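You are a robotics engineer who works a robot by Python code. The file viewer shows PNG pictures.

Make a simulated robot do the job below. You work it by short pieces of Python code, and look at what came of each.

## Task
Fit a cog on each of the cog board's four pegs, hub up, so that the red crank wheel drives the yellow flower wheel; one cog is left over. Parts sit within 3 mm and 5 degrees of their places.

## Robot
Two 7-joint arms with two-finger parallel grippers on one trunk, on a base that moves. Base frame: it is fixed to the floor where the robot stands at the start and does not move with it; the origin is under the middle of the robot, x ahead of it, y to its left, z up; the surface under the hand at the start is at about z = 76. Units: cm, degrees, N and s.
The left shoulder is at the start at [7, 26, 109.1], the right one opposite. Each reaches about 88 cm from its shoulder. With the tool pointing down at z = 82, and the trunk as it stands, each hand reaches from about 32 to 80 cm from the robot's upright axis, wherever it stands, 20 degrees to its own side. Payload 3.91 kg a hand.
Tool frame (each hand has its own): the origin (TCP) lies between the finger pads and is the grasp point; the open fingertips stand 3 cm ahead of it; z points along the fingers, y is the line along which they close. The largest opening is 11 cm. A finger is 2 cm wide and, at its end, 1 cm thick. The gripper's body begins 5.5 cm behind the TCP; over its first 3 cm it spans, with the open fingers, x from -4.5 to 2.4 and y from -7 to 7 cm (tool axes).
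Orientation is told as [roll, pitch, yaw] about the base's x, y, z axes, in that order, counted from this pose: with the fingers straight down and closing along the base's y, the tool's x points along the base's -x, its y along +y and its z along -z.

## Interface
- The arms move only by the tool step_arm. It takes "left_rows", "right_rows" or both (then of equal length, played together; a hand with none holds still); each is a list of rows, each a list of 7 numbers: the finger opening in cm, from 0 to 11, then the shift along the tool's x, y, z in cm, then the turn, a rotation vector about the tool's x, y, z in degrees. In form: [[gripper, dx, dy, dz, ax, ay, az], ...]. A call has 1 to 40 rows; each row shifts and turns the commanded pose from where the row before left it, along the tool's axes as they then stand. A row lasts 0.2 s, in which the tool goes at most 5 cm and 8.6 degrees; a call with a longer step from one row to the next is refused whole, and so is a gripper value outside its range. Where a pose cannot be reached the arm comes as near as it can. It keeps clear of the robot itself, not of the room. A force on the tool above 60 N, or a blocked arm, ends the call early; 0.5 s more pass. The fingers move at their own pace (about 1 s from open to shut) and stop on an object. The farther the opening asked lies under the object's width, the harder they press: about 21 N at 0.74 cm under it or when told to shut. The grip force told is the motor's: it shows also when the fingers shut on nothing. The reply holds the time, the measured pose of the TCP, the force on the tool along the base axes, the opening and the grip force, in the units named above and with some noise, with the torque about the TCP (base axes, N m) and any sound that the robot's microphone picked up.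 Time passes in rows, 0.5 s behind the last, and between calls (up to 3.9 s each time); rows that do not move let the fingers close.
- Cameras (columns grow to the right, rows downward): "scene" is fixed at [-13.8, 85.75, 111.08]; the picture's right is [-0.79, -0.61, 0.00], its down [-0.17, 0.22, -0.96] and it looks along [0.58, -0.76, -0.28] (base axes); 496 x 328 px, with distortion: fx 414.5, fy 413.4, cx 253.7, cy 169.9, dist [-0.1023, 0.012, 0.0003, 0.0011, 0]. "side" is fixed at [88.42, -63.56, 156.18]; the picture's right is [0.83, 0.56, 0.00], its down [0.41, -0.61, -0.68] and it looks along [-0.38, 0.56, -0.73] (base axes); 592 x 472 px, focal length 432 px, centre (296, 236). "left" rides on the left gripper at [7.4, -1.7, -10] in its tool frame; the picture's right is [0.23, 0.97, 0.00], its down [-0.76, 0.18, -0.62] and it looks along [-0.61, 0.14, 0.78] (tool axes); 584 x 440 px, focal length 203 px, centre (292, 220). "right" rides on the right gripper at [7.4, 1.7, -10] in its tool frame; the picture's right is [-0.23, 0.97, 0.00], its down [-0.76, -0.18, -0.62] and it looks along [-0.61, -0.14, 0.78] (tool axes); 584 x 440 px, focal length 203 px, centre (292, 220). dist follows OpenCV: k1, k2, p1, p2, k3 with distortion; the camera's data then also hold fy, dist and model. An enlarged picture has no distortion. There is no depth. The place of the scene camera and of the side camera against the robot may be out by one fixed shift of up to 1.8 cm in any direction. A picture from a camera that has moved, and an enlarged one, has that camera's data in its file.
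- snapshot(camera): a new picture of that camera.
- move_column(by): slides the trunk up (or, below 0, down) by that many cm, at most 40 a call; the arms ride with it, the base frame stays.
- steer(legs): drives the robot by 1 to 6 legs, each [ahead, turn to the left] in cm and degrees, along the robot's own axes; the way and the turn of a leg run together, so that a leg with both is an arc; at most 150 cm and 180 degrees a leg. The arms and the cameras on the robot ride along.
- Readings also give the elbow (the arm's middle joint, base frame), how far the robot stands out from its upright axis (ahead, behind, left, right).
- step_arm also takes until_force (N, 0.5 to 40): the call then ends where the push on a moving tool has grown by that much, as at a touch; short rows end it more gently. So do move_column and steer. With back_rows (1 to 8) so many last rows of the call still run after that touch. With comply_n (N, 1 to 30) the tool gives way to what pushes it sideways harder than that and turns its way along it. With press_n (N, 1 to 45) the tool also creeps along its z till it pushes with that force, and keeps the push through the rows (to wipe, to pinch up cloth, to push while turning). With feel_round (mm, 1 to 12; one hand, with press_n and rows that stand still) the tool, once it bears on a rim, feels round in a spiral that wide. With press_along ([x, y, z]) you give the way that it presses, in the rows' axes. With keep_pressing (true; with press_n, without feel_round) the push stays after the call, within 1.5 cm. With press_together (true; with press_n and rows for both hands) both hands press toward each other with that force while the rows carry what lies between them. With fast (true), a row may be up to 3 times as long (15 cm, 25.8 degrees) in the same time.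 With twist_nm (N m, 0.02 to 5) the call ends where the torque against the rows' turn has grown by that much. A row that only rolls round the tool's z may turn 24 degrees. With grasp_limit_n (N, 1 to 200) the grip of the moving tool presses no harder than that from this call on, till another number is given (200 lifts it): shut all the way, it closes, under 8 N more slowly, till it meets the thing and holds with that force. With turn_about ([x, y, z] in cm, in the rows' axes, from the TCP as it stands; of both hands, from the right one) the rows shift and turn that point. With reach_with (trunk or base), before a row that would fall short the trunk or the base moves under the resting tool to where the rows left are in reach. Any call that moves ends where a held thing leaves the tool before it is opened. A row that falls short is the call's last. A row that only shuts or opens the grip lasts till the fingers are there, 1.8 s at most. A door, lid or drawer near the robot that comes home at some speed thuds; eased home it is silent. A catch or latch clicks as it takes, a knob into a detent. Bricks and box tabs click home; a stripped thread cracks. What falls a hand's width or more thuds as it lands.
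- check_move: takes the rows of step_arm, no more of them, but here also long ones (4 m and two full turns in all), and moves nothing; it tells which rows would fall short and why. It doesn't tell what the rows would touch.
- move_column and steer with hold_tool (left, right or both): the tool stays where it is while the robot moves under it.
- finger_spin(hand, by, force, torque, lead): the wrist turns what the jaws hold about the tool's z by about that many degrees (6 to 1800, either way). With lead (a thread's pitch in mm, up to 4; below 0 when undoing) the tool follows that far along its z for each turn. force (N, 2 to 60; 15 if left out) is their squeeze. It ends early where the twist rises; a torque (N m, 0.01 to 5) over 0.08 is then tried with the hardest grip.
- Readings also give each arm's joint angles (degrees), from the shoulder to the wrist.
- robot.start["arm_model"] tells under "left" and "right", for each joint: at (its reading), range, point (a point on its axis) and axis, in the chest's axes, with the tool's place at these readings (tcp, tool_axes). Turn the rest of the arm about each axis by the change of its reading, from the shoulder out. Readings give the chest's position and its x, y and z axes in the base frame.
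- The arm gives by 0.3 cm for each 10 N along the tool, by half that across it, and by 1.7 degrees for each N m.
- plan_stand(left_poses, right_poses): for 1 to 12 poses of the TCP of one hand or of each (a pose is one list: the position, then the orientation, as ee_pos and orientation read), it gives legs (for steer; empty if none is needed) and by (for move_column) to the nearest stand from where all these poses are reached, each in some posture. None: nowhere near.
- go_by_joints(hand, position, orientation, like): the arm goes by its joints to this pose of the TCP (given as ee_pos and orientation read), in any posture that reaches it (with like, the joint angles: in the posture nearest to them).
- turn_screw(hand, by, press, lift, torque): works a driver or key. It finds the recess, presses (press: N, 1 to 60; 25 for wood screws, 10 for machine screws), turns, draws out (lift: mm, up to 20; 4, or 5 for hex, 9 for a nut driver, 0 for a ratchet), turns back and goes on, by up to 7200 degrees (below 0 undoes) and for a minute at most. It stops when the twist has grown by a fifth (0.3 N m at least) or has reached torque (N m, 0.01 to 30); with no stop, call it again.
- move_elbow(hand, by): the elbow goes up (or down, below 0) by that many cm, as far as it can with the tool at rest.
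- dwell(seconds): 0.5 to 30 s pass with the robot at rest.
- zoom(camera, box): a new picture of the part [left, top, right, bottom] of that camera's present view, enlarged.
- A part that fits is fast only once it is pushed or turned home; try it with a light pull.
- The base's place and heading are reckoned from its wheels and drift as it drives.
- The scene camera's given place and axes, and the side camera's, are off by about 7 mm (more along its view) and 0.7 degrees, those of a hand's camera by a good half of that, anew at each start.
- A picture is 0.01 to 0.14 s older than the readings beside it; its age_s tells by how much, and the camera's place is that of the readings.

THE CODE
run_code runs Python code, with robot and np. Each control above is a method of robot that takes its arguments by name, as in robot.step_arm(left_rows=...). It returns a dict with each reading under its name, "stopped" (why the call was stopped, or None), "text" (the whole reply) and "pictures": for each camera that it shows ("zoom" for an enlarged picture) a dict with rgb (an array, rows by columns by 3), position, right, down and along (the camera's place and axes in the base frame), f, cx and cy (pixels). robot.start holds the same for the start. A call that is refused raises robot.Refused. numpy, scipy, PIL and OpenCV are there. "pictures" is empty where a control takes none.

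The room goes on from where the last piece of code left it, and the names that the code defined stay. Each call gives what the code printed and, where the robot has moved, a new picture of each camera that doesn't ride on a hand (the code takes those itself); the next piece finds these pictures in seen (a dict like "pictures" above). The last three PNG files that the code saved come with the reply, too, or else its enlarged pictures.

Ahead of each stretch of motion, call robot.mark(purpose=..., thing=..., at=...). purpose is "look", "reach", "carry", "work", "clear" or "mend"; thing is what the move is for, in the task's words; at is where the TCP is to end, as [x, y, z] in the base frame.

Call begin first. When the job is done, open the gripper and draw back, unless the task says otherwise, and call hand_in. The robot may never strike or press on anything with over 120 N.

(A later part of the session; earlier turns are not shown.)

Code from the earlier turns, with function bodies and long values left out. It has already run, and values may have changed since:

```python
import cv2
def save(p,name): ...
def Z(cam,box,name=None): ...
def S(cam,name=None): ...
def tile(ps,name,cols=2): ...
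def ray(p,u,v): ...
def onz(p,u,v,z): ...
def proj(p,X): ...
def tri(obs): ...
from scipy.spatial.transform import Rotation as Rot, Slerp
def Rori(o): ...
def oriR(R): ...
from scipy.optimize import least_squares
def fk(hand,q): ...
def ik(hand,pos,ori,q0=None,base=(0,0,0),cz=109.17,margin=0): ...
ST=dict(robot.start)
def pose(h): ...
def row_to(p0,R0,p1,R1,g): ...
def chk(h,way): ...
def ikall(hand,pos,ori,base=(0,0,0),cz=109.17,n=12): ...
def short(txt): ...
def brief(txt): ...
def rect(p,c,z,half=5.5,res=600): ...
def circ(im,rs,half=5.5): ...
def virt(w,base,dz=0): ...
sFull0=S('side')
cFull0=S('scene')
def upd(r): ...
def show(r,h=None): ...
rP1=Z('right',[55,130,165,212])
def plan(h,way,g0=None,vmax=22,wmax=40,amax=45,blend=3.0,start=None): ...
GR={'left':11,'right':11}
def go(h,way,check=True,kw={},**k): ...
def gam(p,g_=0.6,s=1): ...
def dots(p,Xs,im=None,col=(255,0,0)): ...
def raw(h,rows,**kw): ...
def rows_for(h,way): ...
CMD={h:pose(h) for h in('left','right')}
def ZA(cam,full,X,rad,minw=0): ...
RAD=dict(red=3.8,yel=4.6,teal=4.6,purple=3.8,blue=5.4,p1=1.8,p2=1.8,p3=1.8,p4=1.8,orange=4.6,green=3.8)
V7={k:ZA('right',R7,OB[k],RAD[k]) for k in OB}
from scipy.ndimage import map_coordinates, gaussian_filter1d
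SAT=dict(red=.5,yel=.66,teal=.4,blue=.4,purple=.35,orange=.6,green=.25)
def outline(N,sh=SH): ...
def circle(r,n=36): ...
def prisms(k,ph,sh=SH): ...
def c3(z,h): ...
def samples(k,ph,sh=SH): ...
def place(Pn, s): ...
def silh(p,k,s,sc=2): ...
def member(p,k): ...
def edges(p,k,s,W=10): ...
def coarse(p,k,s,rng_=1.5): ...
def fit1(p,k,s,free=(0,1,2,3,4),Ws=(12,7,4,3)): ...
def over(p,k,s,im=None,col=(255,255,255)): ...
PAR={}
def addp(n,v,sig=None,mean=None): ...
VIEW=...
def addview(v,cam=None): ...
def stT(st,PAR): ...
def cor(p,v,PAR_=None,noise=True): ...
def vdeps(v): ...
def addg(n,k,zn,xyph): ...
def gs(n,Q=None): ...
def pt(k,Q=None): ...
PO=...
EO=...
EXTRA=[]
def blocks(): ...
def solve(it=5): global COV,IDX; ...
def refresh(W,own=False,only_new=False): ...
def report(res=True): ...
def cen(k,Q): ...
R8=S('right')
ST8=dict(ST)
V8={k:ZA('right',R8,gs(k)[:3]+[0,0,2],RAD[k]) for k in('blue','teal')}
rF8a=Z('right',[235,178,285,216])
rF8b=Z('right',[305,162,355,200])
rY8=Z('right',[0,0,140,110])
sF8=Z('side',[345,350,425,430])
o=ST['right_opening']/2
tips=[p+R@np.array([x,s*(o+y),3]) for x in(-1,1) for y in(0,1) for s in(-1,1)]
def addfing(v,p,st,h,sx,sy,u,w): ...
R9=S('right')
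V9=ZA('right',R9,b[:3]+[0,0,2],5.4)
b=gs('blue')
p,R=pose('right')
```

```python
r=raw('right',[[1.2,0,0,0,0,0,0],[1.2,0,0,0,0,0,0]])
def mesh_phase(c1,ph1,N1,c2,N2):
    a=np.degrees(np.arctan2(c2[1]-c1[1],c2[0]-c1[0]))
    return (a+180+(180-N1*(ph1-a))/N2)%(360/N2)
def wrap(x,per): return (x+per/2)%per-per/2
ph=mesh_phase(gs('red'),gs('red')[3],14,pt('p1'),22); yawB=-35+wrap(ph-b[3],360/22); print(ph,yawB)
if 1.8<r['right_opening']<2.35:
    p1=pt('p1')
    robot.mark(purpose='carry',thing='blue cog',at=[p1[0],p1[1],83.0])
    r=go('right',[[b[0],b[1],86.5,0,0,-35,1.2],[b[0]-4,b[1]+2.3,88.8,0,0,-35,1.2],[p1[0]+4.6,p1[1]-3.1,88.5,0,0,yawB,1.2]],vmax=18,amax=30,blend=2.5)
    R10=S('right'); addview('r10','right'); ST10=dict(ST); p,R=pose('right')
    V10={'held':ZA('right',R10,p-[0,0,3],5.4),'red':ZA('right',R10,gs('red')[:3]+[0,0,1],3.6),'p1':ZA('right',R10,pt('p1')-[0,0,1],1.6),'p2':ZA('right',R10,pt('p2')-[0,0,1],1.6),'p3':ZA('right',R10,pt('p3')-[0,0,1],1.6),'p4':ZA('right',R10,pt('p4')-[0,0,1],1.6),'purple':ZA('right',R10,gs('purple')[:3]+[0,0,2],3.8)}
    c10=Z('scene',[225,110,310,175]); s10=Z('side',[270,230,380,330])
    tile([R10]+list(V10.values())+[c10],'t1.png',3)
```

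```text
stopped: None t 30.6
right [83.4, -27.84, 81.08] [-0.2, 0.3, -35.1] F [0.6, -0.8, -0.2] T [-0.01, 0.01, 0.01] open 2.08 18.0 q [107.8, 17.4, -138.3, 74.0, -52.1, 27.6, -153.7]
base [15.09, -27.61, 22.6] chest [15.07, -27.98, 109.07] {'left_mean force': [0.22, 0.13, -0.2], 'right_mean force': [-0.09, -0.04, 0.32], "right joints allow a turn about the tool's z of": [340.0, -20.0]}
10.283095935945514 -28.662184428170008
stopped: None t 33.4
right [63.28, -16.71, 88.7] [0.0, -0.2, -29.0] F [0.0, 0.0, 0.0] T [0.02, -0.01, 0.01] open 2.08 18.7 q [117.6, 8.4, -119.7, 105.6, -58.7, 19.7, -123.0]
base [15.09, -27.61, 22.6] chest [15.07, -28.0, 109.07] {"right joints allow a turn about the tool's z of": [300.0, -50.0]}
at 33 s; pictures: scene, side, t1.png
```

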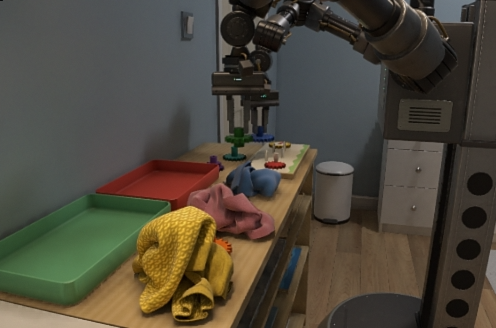

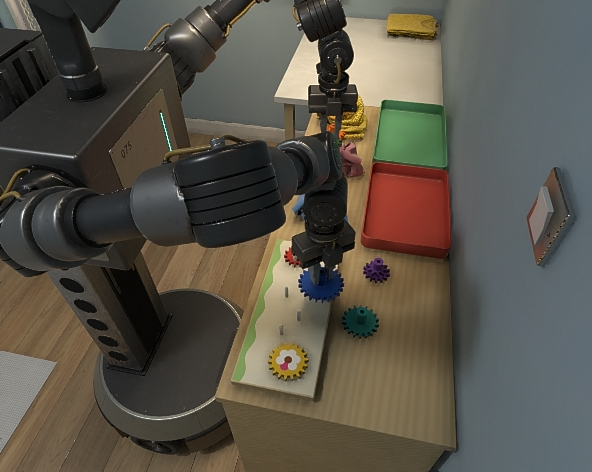

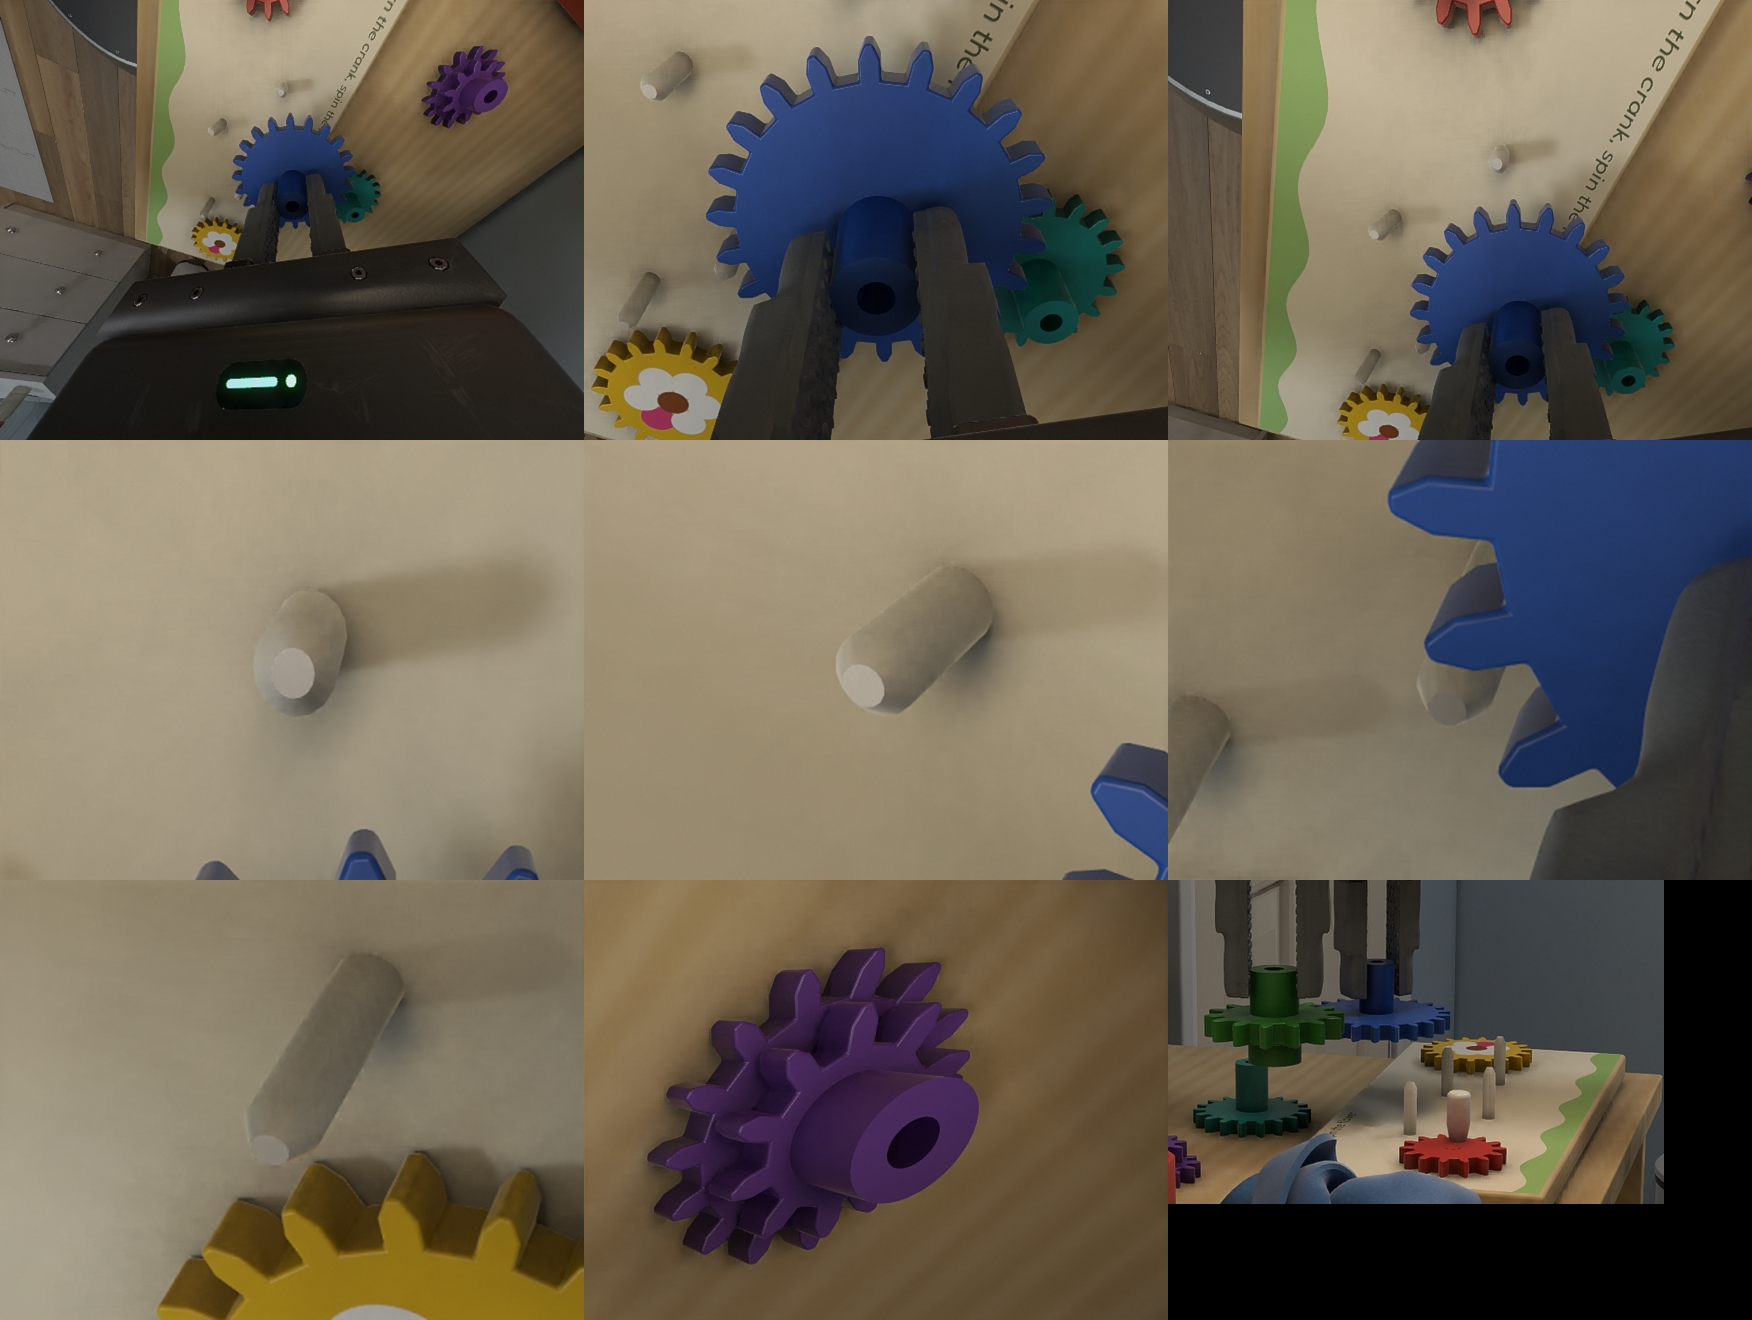

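```python
PO+= [('r10',V10['p1'],'p1',293,233),('r10',V10['p2'],'p2',279,246),('r10',V10['p3'],'p3',279,270),('r10',V10['p4'],'p4',269,270),('r10',V10['held'],'yel',89,403)]
EO+=[['r10',V10['purple'],'purple',None],['r10',V10['held'],'teal',None]]
solve(2);refresh(0,own=True,only_new=True); solve(5); report(); print(PAR['v_r10'])
def fitN(views,k,s,free=(0,1,2,3,5,6),Ws=(10,6,4,3),tiltsig=1.5):
    s=np.r_[np.array(s,float),0,0][:7]; free=list(free); s0=s.copy()
    for W in Ws:
        E=[]
        for p in views:
            try: E.append((p,edges(p,k,s,W)))
            except Exception as ex: pass
        def f(x):
            t=s.copy();t[free]=x;t[4]=t[3]; Pn=place(samples(k,t[3:5])[0],t)
            return np.concatenate([((proj(p,Pn[i])-q)*n).sum(1) for p,(i,q,n) in E]+[t[5:7]/tiltsig])
        o=least_squares(f,s[free],loss='cauchy' if W<8 else 'soft_l1',f_scale=1.0); s[free]=o.x; s[4]=s[3]
    return s,[len(e[1][0]) for e in E],round(float(np.median(np.abs(o.fun))),2)
p,R=pose('right'); s0=[p[0],p[1],p[2]-4.85,10,10]
vs=[cor(V10['held'],'r10'),cor(s10,'side'),cor(c10,'scene')]
print(fitN(vs[:1],'blue',s0)); print(fitN(vs[1:],'blue',s0)); hb,_,m=fitN(vs,'blue',s0); print(hb,_,m)
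tile([over(q,'blue',hb) for q in vs],'t1.png',3)
print('cmd',CMD['right'][0],oriR(CMD['right'][1]))
```

```text
cam_scene [-0.952 -0.139  0.34  -0.22   0.165  0.008] +- [0.35 0.18 0.35 0.07 0.15 0.12]
cam_side [ 1.054  0.215  0.807  0.084 -0.529  0.131] +- [0.2  0.18 0.11 0.08 0.12 0.12]
cam_left [0. 0. 0. 0. 0. 0.] +- [0.25 0.25 0.35 0.3  0.3  0.3 ]
cam_right [ 0.206  0.085 -0.176  0.229 -0.547 -0.832] +- [0.03 0.04 0.12 0.06 0.09 0.1 ]
st0 [ 0.75  -0.098 -0.682] +- [0.06 0.08 0.09]
st1 [ 0.882  0.396 -0.2  ] +- [0.08 0.08 0.09]
zt [76.265] +- [0.11]
zb [78.312] +- [0.11]
zp [81.516] +- [0.11]
sh [0.943 1.202 4.155 1.095 0.447 0.306 0.252] +- [0.01 0.02 0.01 0.01 0.   0.   0.  ]
g_red [52.747 -9.417  9.15 ] +- [0.07 0.05 0.15]
g_teal [ 72.792 -15.576  17.98 ] +- [0.06 0.04 0.16]
g_blue [ 83.298 -27.718   4.088] +- [0.05 0.05 0.13]
g_purple [69.619 -1.791 12.351] +- [0.08 0.05 0.18]
pt_p1 [ 58.637 -13.547] +- [0.06 0.04]
pt_p2 [ 56.872 -19.697] +- [0.06 0.04]
pt_p3 [ 62.302 -23.098] +- [0.05 0.04]
pt_p4 [ 61.216 -27.782] +- [0.05 0.04]
pt_yel [ 65.889 -32.168  79.301] +- [0.05 0.04 0.11]
fing [0.952 0.106 3.002] +- [0.02 0.03 0.03]
side:p1=0.3 side:p2=0.3 side:p3=0.2 side:p4=0.5 side:yel=0.4 r0:p1=0.8 r0:p2=0.8 r0:p3=1.1 r0:p4=0.2 r0:yel=1.1 scene:p1=0.3 scene:p2=0.3 scene:p3=0.1 scene:p4=0.2 scene:yel=0.5 r1:p1=0.4 r1:p2=0.2 r1:p3=0.7 r1:p4=0.5 r1:yel=0.4 r7:p1=0.3 r7:p2=0.2 r7:p3=0.2 r7:p4=0.1 r7:yel=0.2 r8:yel=0.6 r10:p1=0.4 r10:p2=0.3 r10:p3=0.6 r10:p4=0.1 r10:yel=0.3 r7:red=0.4 r7:teal=0.2 r7:blue=0.2 r7:purple=0.3 r1:purple=0.1 r1:red=0.3 r1:blue=0.2 side:purple=0.1 side:red=0.2 side:teal=0.1 side:blue=0.2 r0:red=0.5 r0:teal=0.2 r0:purple=0.1 scene:teal=0.2 scene:blue=0.2 scene:red=0.2 r8:blue=0.2 r9:blue=0.2 r10:purple=0.1 r10:teal=0.2 dist=0.5 r8:fing=0.4 r8:fing=0.1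 r8:fing=0.3
[ 0.022 -0.02   0.055 -0.003  0.038  0.054]
(array([ 63.402, -16.542,  83.857,  10.218,  10.218,  -0.027,  -0.352]), [105], 0.15)
(array([ 63.413, -16.553,  83.84 ,  10.185,  10.185,   0.003,  -0.405]), [112, 69], 0.17)
[ 63.411 -16.551  83.839  10.212  10.212  -0.027  -0.36 ] [104, 111, 69] 0.17
cmd [ 63.316 -16.619  88.5  ] [  0.      0.    -28.662]
at 33 s; pictures: t1.png
```

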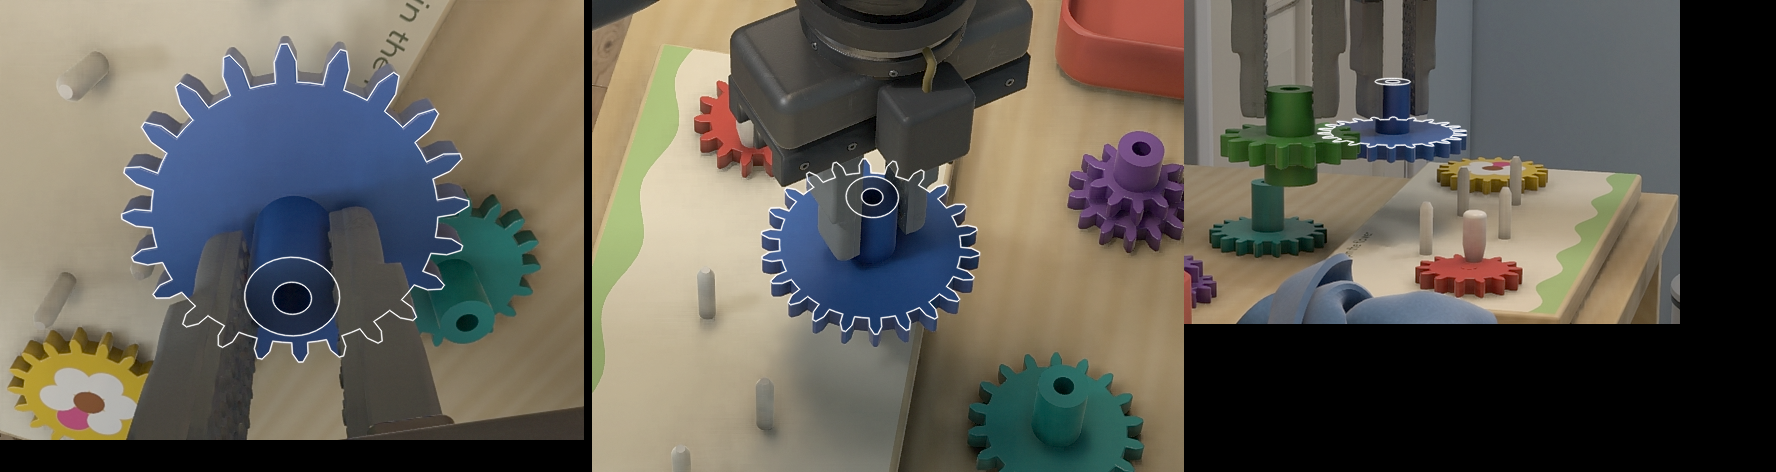

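```python
def cmdw(h,d=(0,0,0),dyaw=0,g=None,drp=(0,0)):
    p,R=CMD[h]; R2=Rot.from_rotvec([drp[0],drp[1],dyaw],degrees=True).as_matrix()@R
    return list(p+np.array(d))+list(oriR(R2))+[GR[h] if g is None else g]
p1=pt('p1'); ph=mesh_phase(gs('red'),gs('red')[3],14,p1,22); d=np.r_[p1[:2]-hb[:2],82.25-hb[2]]; print(ph,d)
r=go('right',[cmdw('right',[d[0]*.8,d[1]*.8,d[2]*.45]),cmdw('right',d,wrap(ph-hb[3],360/22))],vmax=8,amax=15,blend=1)
R11=S('right'); addview('r11','right'); ST11=dict(ST); p,R=pose('right')
V11={'held':ZA('right',R11,p-[0,0,3],5.4),'red':ZA('right',R11,gs('red')[:3]+[0,0,1],3.6)}
c11=Z('scene',[235,115,315,175]); s11=Z('side',[270,230,360,320])
EO.append(['r11',V11['red'],'red',None]);refresh(0,own=True,only_new=True); solve(3)
vs=[cor(V11['held'],'r11'),cor(s11,'side'),cor(c11,'scene')]; s0=hb.copy(); s0[:3]+=p-ST10['right_ee_pos']
print(fitN(vs[:1],'blue',s0)); print(fitN(vs[1:],'blue',s0)); hb2,_,m=fitN(vs,'blue',s0); print(hb2,'peg',pt('p1'))
tile([over(q,'blue',hb2) for q in vs]+[V11['red']],'t1.png',2)
```

```text
10.476730539044741 [-4.774  3.004 -1.589]
stopped: None t 35.1
right [58.57, -13.55, 87.06] [-0.1, -0.1, -28.5] F [-0.6, -0.6, -0.9] T [0.01, -0.02, 0.01] open 2.08 18.9 q [115.3, 2.4, -116.7, 107.1, -58.7, 17.1, -115.5]
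base [15.09, -27.61, 22.6] chest [15.07, -27.98, 109.07] {"right joints allow a turn about the tool's z of": [290.0, -60.0]}
(array([ 58.748, -13.435,  82.17 ,  10.695,  10.695,  -0.101,  -0.281]), [102], 0.17)
(array([ 58.733, -13.444,  82.189,  10.635,  10.635,  -0.131,  -0.307]), [113, 88], 0.2)
[ 58.737 -13.433  82.185  10.643  10.643  -0.135  -0.255] peg [ 58.615 -13.541  81.518]
at 35 s; pictures: scene, side, t1.png
```

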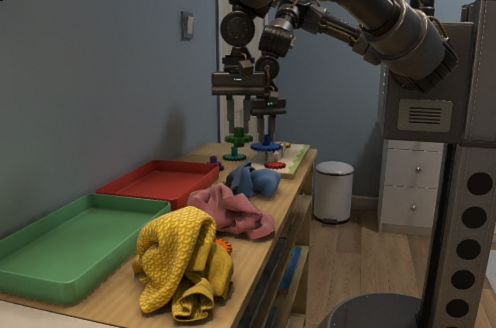

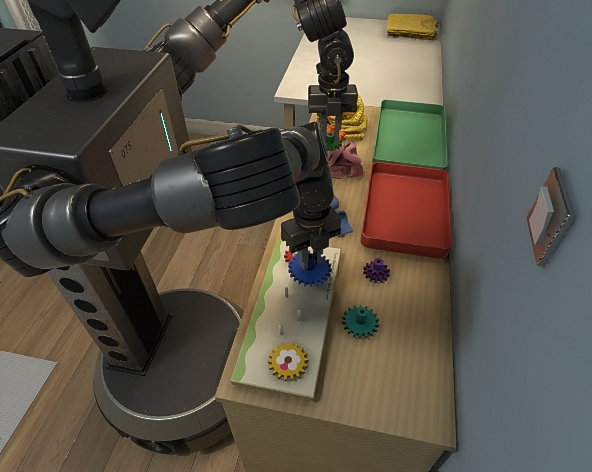

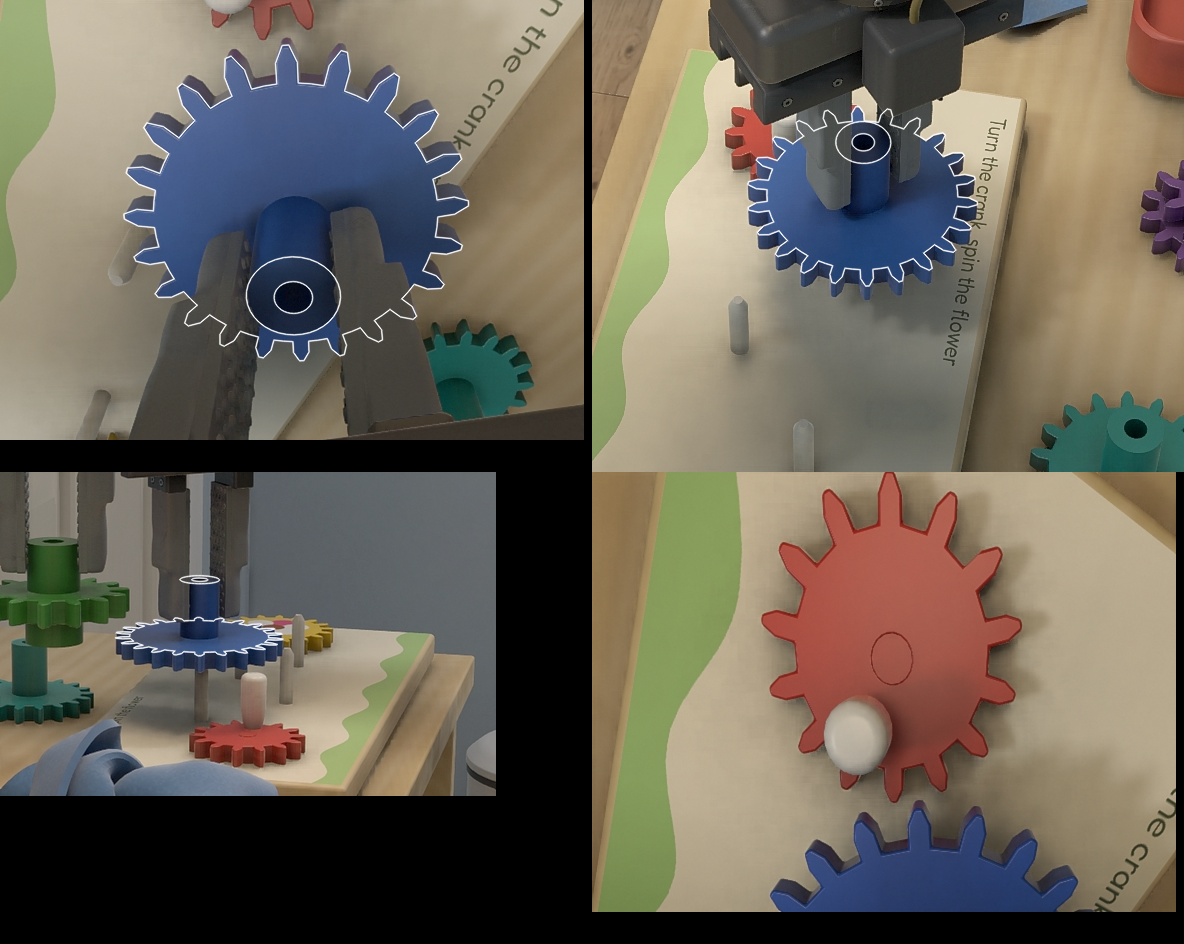

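```python
p1=pt('p1'); d=p1[:2]-hb2[:2]; dz=PAR['zb'][0]-hb2[2]
r=go('right',[cmdw('right',[d[0],d[1],-.4],-.15),cmdw('right',[d[0],d[1],dz-.12],-.15)],vmax=2.5,amax=6,blend=.1,kw=dict(until_force=8))
R12=S('right'); addview('r12','right'); ST12=dict(ST); p,R=pose('right')
V12={'held':ZA('right',R12,p-[0,0,3],6),'red':ZA('right',R12,gs('red')[:3]+[0,0,1],4)}
c12=Z('scene',[235,125,315,185]); s12=Z('side',[270,230,360,320])
vs=[cor(V12['held'],'r12'),cor(s12,'side'),cor(c12,'scene')]; s0=hb2.copy(); s0[:3]+=p-ST11['right_ee_pos']
print(fitN(vs[:1],'blue',s0)); hb3,_,m=fitN(vs[1:],'blue',s0); print(hb3,'peg',pt('p1'),PAR['zb'])
tile([gam(q) for q in vs]+[V12['red']],'t1.png',2)
```

```text
stopped: None t 37.5
right [58.48, -13.71, 83.07] [0.0, -0.1, -28.5] F [2.0, 1.2, 1.9] T [0.07, 0.06, -0.03] open 2.08 19.1 q [110.8, 1.6, -118.8, 106.7, -57.6, 12.3, -115.6]
base [15.09, -27.61, 22.6] chest [15.06, -27.97, 109.07] {"right joints allow a turn about the tool's z of": [290.0, -60.0]}
(array([ 58.683, -13.7  ,  77.86 ,  10.915,  10.915,  -0.403,  -0.334]), [96], 0.88)
[ 58.556 -13.526  78.273  10.658  10.658   0.057  -0.302] peg [ 58.615 -13.541  81.518] [78.313]
at 38 s; pictures: scene, side, t1.png
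```

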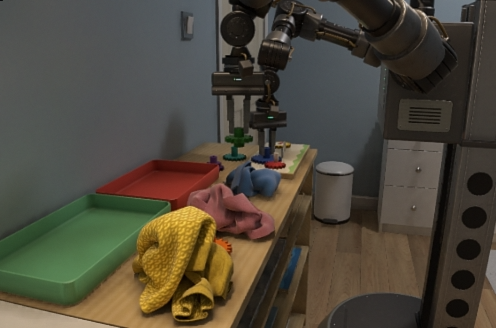

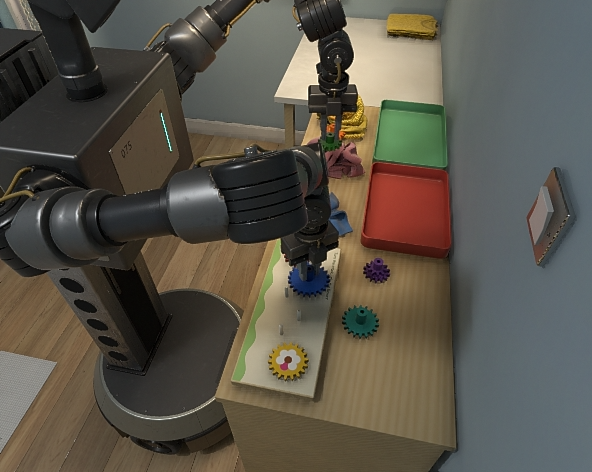

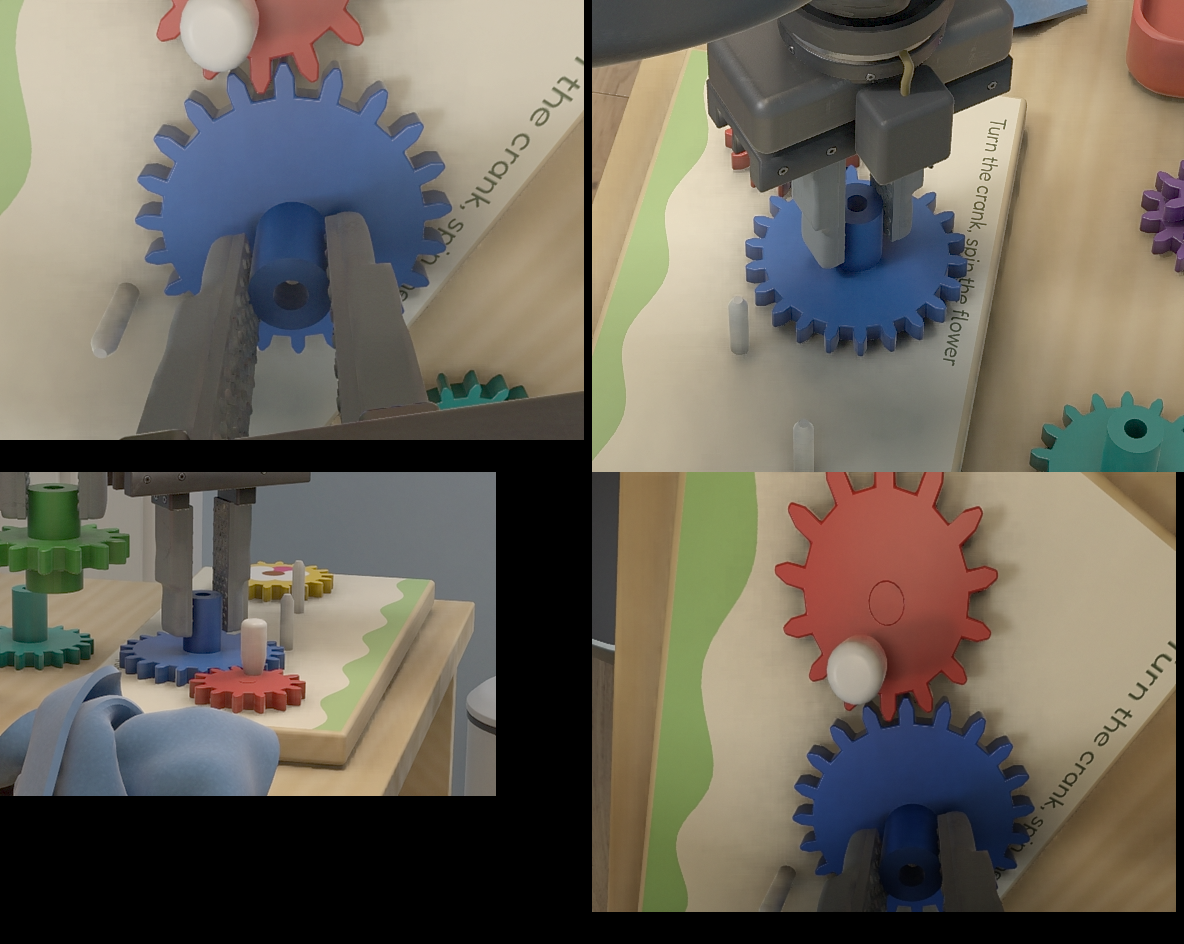

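```python
pu=gs('purple')
robot.mark(purpose='clear',thing='blue cog',at=[58.5,-13.7,87.5])
r=raw('right',[[3.0,0,0,0,0,0,0],[3.8,0,0,0,0,0,0]])
robot.mark(purpose='reach',thing='purple cog',at=[pu[0],pu[1],81.9])
r=go('right',[cmdw('right',[0,0,5.2],g=4.2),[pu[0]-1,pu[1]-1,87.5,0,0,-22,4.2],[pu[0],pu[1],85.2,0,0,-20,4.2]],vmax=14,amax=25,blend=1.5)
R13=S('right'); addview('r13','right'); ST13=dict(ST); V13=ZA('right',R13,pu[:3]+[0,0,2],4)
EO.append(['r13',V13,'purple',None]); refresh(0,own=True,only_new=True); solve(3); pu=gs('purple'); print(pu,PAR['v_r13'])
s13=Z('side',[255,235,345,325]); sY13=Z('side',[258,335,318,385]); c13=Z('scene',[235,125,315,185])
y=pt('yel'); ims=[]
for v,q in(('r7',V7['yel']),('side',sY13),('r8',rY8),('r1',rP1)):
    s,n_,m=fitN([cor(q,v)],'yel',[y[0],y[1],PAR['zb'][0],16.3,16.3],free=(3,),Ws=(6,4,3)); print(v,s,m); ims.append(over(cor(q,v),'yel',s))
tile(ims+[over(cor(V13,'r13'),'purple',pu),gam(c13)],'t1.png',3)
```

```text
stopped: None t 38.5
right [58.41, -13.67, 82.96] [0.0, 0.2, -28.5] F [1.1, 0.4, 0.2] T [-0.01, 0.03, 0.01] open 3.78 0.1 q [110.6, 1.6, -118.8, 106.6, -57.4, 12.2, -115.6]
base [15.09, -27.61, 22.6] chest [15.06, -27.98, 109.07] {'left_mean force': [-0.07, 0.01, -0.34], 'right_mean force': [0.64, 0.08, 0.6], "right joints allow a turn about the tool's z of": [290.0, -60.0]}
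stopped: None t 41.2
right [69.58, -1.58, 85.26] [-0.1, 0.1, -19.9] F [-0.5, -0.3, -0.1] T [0.01, -0.05, -0.01] open 4.19 0.1 q [108.0, -17.3, -133.1, 55.7, -56.2, 40.4, -148.7]
base [15.09, -27.61, 22.6] chest [14.97, -27.82, 109.27] {"right joints allow a turn about the tool's z of": [340.0, -40.0]}
[69.579 -1.733 76.253 12.376 12.376] [-0.058  0.065  0.01  -0.061 -0.05  -0.014]
r7 [ 65.866 -32.147  78.304  16.364  16.364   0.      0.   ] 0.55
side [ 65.866 -32.147  78.304  16.294  16.294   0.      0.   ] 0.74
r8 [ 65.866 -32.147  78.304  16.389  16.389   0.      0.   ] 2.77
r1 [ 65.866 -32.147  78.304  16.506  16.506   0.      0.   ] 0.43
at 41 s; pictures: scene, side, t1.png
```

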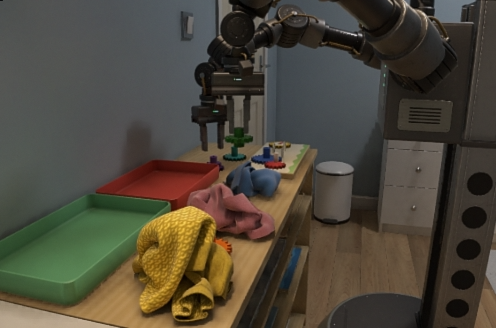

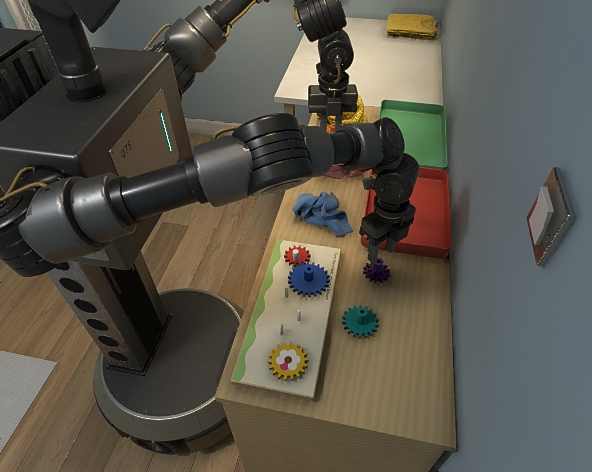

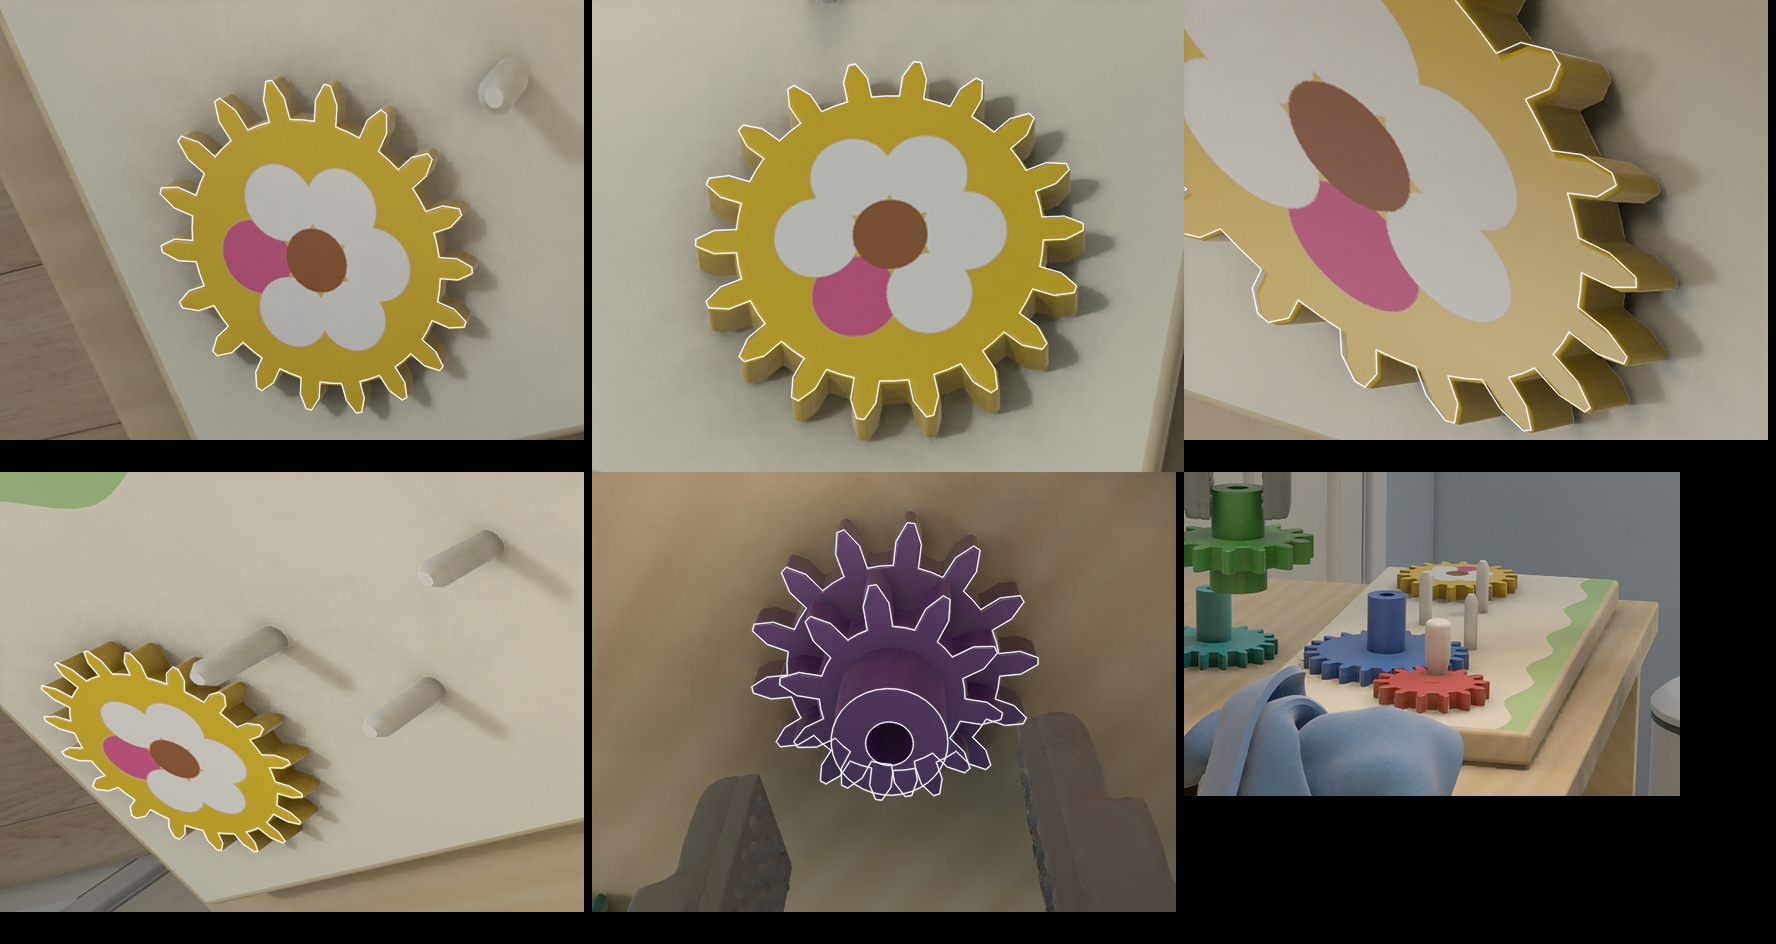

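```python
phY=16.36
sb,_,m=fitN([cor(s13,'side'),cor(c13,'scene')],'blue',hb3); print('blue',sb,m)
sr,_,m=fitN([cor(s13,'side'),cor(c13,'scene')],'red',gs('red'),free=(3,)); print('red',sr,m)
phP0=mesh_phase(pt('yel'),phY,18,pt('p4'),14); phO0=mesh_phase(pt('p1'),sb[3],22,pt('p2'),10)
for k in range(-4,3):
    phP=phP0+k*360/14; phG=mesh_phase(pt('p4'),phP,10,pt('p3'),14); need=mesh_phase(pt('p3'),phG,14,pt('p2'),18)
    print(k,'yaw',round(-20+phP-pu[3],1),'phP',round(phP,2),'phG',round(phG,2),[(round(phO0+36*j,1),round(wrap(phO0+36*j-need,20),1)) for j in range(5) if abs(wrap(phO0+36*j-need,20))<3.5])
p,R=pose('right'); print('cmd',CMD['right'][0],'meas',p)
r=go('right',[[pu[0]+.03,pu[1]-.03,83.8,0,0,-20,4.0],[pu[0]+.03,pu[1]-.03,81.85,0,0,-20,3.5]],vmax=6,amax=15,blend=1)
if not r['stopped'] and abs(r['right_force'][2])<3:
    r=raw('right',[[1.2,0,0,0,0,0,0],[1.2,0,0,0,0,0,0]])
R14=S('right'); V14=ZA('right',R14,pu[:3]+[0,0,2],4); save({'rgb':gam(V14)},'t1.png')
```

```text
blue [ 58.535 -13.511  78.246  10.7    10.7     0.069  -0.034] 0.15
red [52.694 -9.383 78.304  9.141  9.141  0.     0.   ] 0.25
-4 yaw -113.4 phP -81.06 phG 22.76 [(np.float64(15.4), np.float64(0.1))]
-3 yaw -87.7 phP -55.35 phG 4.39 [(np.float64(51.4), np.float64(1.8)), (np.float64(87.4), np.float64(-2.2))]
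-2 yaw -62.0 phP -29.63 phG 11.74 [(np.float64(87.4), np.float64(3.5)), (np.float64(123.4), np.float64(-0.5))]
-1 yaw -36.3 phP -3.92 phG 19.09 [(np.float64(15.4), np.float64(-2.8)), (np.float64(159.4), np.float64(1.2))]
0 yaw -10.6 phP 21.79 phG 0.72 [(np.float64(15.4), np.float64(2.9)), (np.float64(51.4), np.float64(-1.1))]
1 yaw 15.1 phP 47.51 phG 8.07 [(np.float64(87.4), np.float64(0.6)), (np.float64(123.4), np.float64(-3.4))]
2 yaw 40.8 phP 73.22 phG 15.41 [(np.float64(123.4), np.float64(2.4)), (np.float64(159.4), np.float64(-1.6))]
cmd [69.596 -1.778 85.2  ] meas [69.58 -1.58 85.26]
stopped: None t 42.6
right [69.64, -1.9, 81.72] [-0.1, 0.1, -20.1] F [-0.3, -0.2, 0.3] T [-0.01, 0.03, 0.01] open 3.6 0.1 q [104.3, -17.3, -134.2, 55.1, -54.5, 37.8, -148.1]
base [15.09, -27.61, 22.6] chest [15.0, -27.84, 109.27] {"right joints allow a turn about the tool's z of": [340.0, -30.0]}
stopped: None t 43.5
right [69.64, -1.86, 81.69] [-0.1, 0.1, -20.1] F [-0.5, 0.2, -0.1] T [0.0, 0.01, 0.0] open 2.03 18.2 q [104.3, -17.4, -134.2, 54.9, -54.5, 37.9, -148.1]
base [15.09, -27.61, 22.6] chest [14.99, -27.85, 109.27] {'left_mean force': [0.18, -0.04, -0.01], 'right_mean force': [-0.03, 0.12, -0.15], "right joints allow a turn about the tool's z of": [340.0, -30.0]}
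at 44 s; pictures: scene, side, t1.png
```

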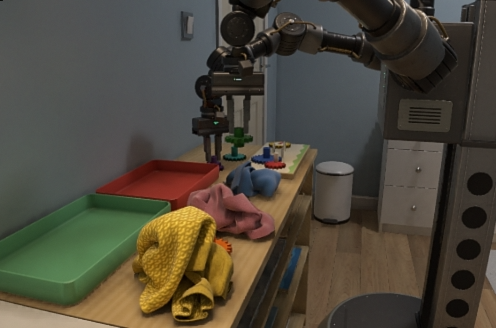

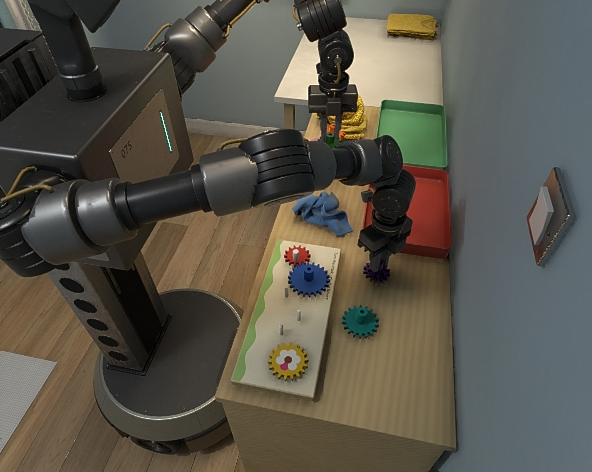

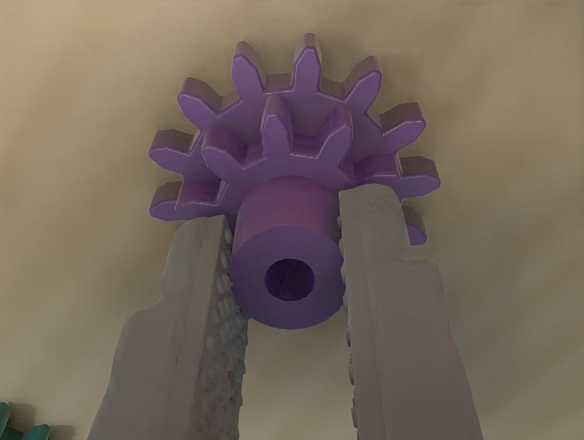

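```python
phP=phP0-360/14; p4=pt('p4'); yawP=-20+phP-pu[3]
robot.mark(purpose='carry',thing='purple cog',at=[p4[0],p4[1],83.8])
r=go('right',[cmdw('right',[0,0,5]),[68.4,-5.5,89.4,0,0,-22,1.2],[p4[0]+.6,p4[1]+1.9,89.2,0,0,yawP,1.2],[p4[0],p4[1],87.7,0,0,yawP,1.2]],vmax=17,amax=22,blend=2.0)
def look_held(h,k,v,s0,sbox=None,cbox=[235,115,315,175],rad=None):
    F=S(h); addview(v,h); p,R=pose(h)
    a=ZA(h,F,p-[0,0,3.5],rad or RAD[k]+1.5); s=ZA('side',sFull0,p-[1,0,5],7); c=ZA('scene',cFull0,p-[1,0,5],9)
    vs=[cor(a,v),cor(s,'side'),cor(c,'scene')]
    o1=fitN(vs[:1],k,s0,Ws=(14,10,6,4,3)); print('hand',o1); o2=fitN(vs[1:],k,s0); print('fixed',o2)
    return F,[a,s,c],vs,o1[0],o2[0]
p,R=pose('right')
R15,raw15,vs,h1,h2=look_held('right','purple','r15',[p[0],p[1],p[2]-5.45,phP,phP]); print('peg',p4,'phase',phP,'cmd',CMD['right'][0])
tile([over(vs[0],'purple',h1),over(vs[1],'purple',h2),over(vs[2],'purple',h2),R15],'t1.png')
```

```text
stopped: None t 46.6
right [61.14, -27.76, 87.63] [0.3, 0.2, -36.4] F [-0.1, -0.3, -0.4] T [0.03, -0.02, -0.01] open 2.03 17.8 q [119.1, 23.4, -120.9, 126.5, -59.7, 10.8, -112.2]
base [15.09, -27.61, 22.6] chest [14.92, -27.95, 109.24] {"right joints allow a turn about the tool's z of": [280.0, -60.0]}
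hand (array([ 61.503, -27.711,  81.867,  -1.634,  -1.634,  -1.476,  -2.871]), [75], 0.37)
fixed (array([ 61.183, -27.439,  82.144,  -3.76 ,  -3.76 ,   0.388,  -0.206]), [54, 52], 0.16)
peg [ 61.187 -27.763  81.513] phase -3.920013015339954 cmd [ 61.187 -27.763  87.7  ]
at 47 s; pictures: scene, side, t1.png
```

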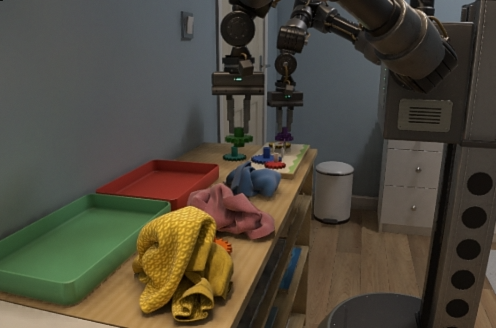

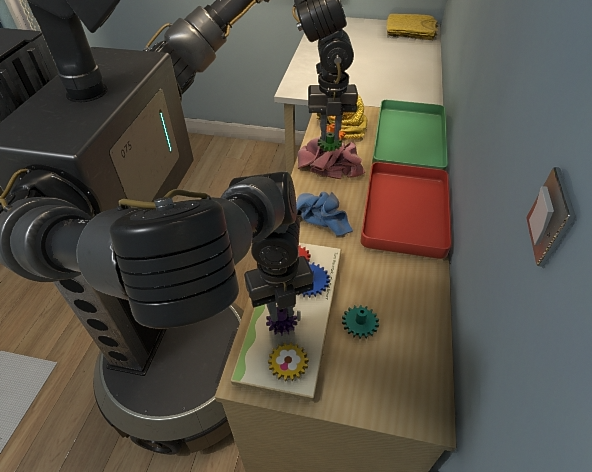

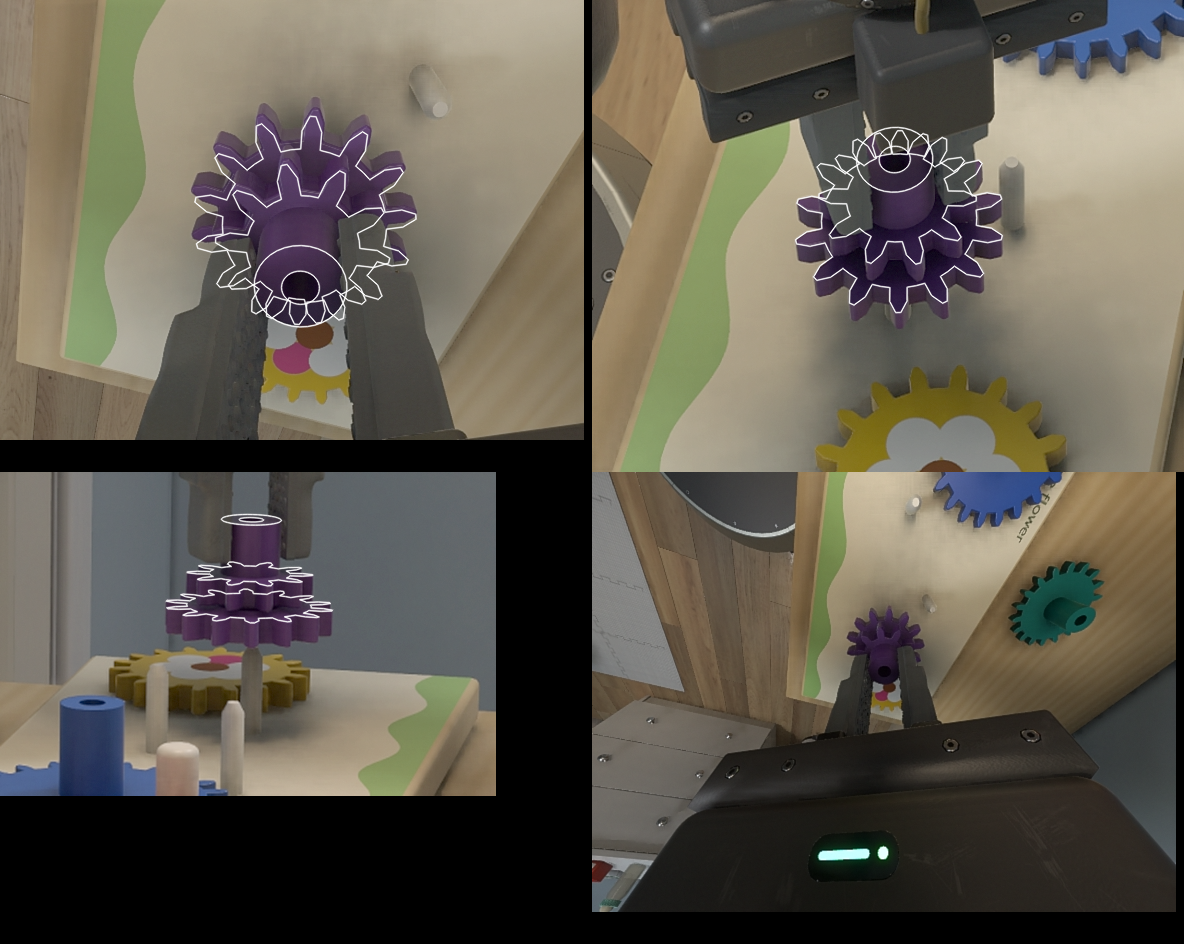

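```python
def pegtop(p,v,k):
    """refine the centre of a peg's flat top in picture p"""
    pc=cor(p,v); X=pt(k).copy(); gray=cv2.GaussianBlur(p['rgb'].astype(np.float32),(0,0),1.0)
    z=circle(1,48); best=None; c0=proj(pc,X)
    for rr in (.19,.2,.21):
        a=proj(pc,X+c3(z*(rr-.02),0));b=proj(pc,X+c3(z*(rr+.02),0)); sc=np.linalg.norm(proj(pc,X+[.3,0,0])-c0)*1.2
        g_=np.arange(-sc,sc,.5); D=np.stack(np.meshgrid(g_,g_),-1).reshape(-1,1,2)
        f=lambda q:map_coordinates(gray[...,2],[q[...,1]-.5,q[...,0]-.5],order=1,mode='nearest')
        s=np.sqrt(np.clip(f(a+D)-f(b+D),0,None)).mean(1); i=s.argmax()
        if best is None or s[i]>best[0]: best=(s[i],c0+D[i,0])
    return best[1]
def mark_uv(p,uv):
    im=gam(p,.8); cv2.circle(im,(int(uv[0]*16-8),int(uv[1]*16-8)),24,(255,0,0),-1,cv2.LINE_AA,4); return im
ims=[]
for k in('p2','p3'):
    q=ZA('right',R15,pt(k)-[0,0,1],1.6); uv=pegtop(q,'r15',k); PO.append(('r15',q,k,*uv)); ims.append(mark_uv(q,uv))
q=ZA('right',R15,gs('teal')[:3]+[0,0,2],4.6); EO.append(['r15',q,'teal',None]); refresh(0,own=True,only_new=True); solve(4); print(PAR['v_r15'],pt('p4'))
SAT['purple']=.2; SAT['blue']=.3
q=ZA('right',R15,pose('right')[0]-[0,0,3.5],3.6); 
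h1=fitN([cor(q,'r15')],'purple',h2); print(h1)
h2=fitN([cor(raw15[1],'side'),cor(raw15[2],'scene')],'purple',h2); print(h2); h1=h1[0];h2=h2[0]
tile(ims+[over(cor(q,'r15'),'purple',h1)],'t1.png',3)
for k in PAR:
    if k.startswith('v_r'): print(k,PAR[k])
```

```text
[-0.006  0.014 -0.057 -0.006  0.041  0.009] [ 61.189 -27.77   81.508]
(array([ 61.194, -27.436,  82.177,  -3.799,  -3.799,   0.36 ,  -0.249]), [78], 0.14)
(array([ 61.184, -27.449,  82.138,  -3.727,  -3.727,   0.359,  -0.186]), [73, 74], 0.18)
v_r0 [-0.003 -0.023  0.025  0.077 -0.007 -0.003]
v_r1 [ 0.     0.007 -0.009 -0.01  -0.073 -0.057]
v_r7 [-0.008 -0.006  0.037 -0.021 -0.008  0.008]
v_r8 [ 0.031 -0.017 -0.064  0.048  0.011 -0.045]
v_r9 [-0.031 -0.008 -0.037 -0.003 -0.018 -0.008]
v_r10 [ 0.019 -0.051  0.054  0.024  0.033  0.043]
v_r11 [ 0.016  0.014  0.033 -0.029  0.01   0.018]
v_r12 [0. 0. 0. 0. 0. 0.]
v_r13 [-0.059  0.061  0.012 -0.059 -0.052 -0.015]
v_r15 [-0.006  0.014 -0.057 -0.006  0.041  0.009]
at 47 s; pictures: t1.png
```

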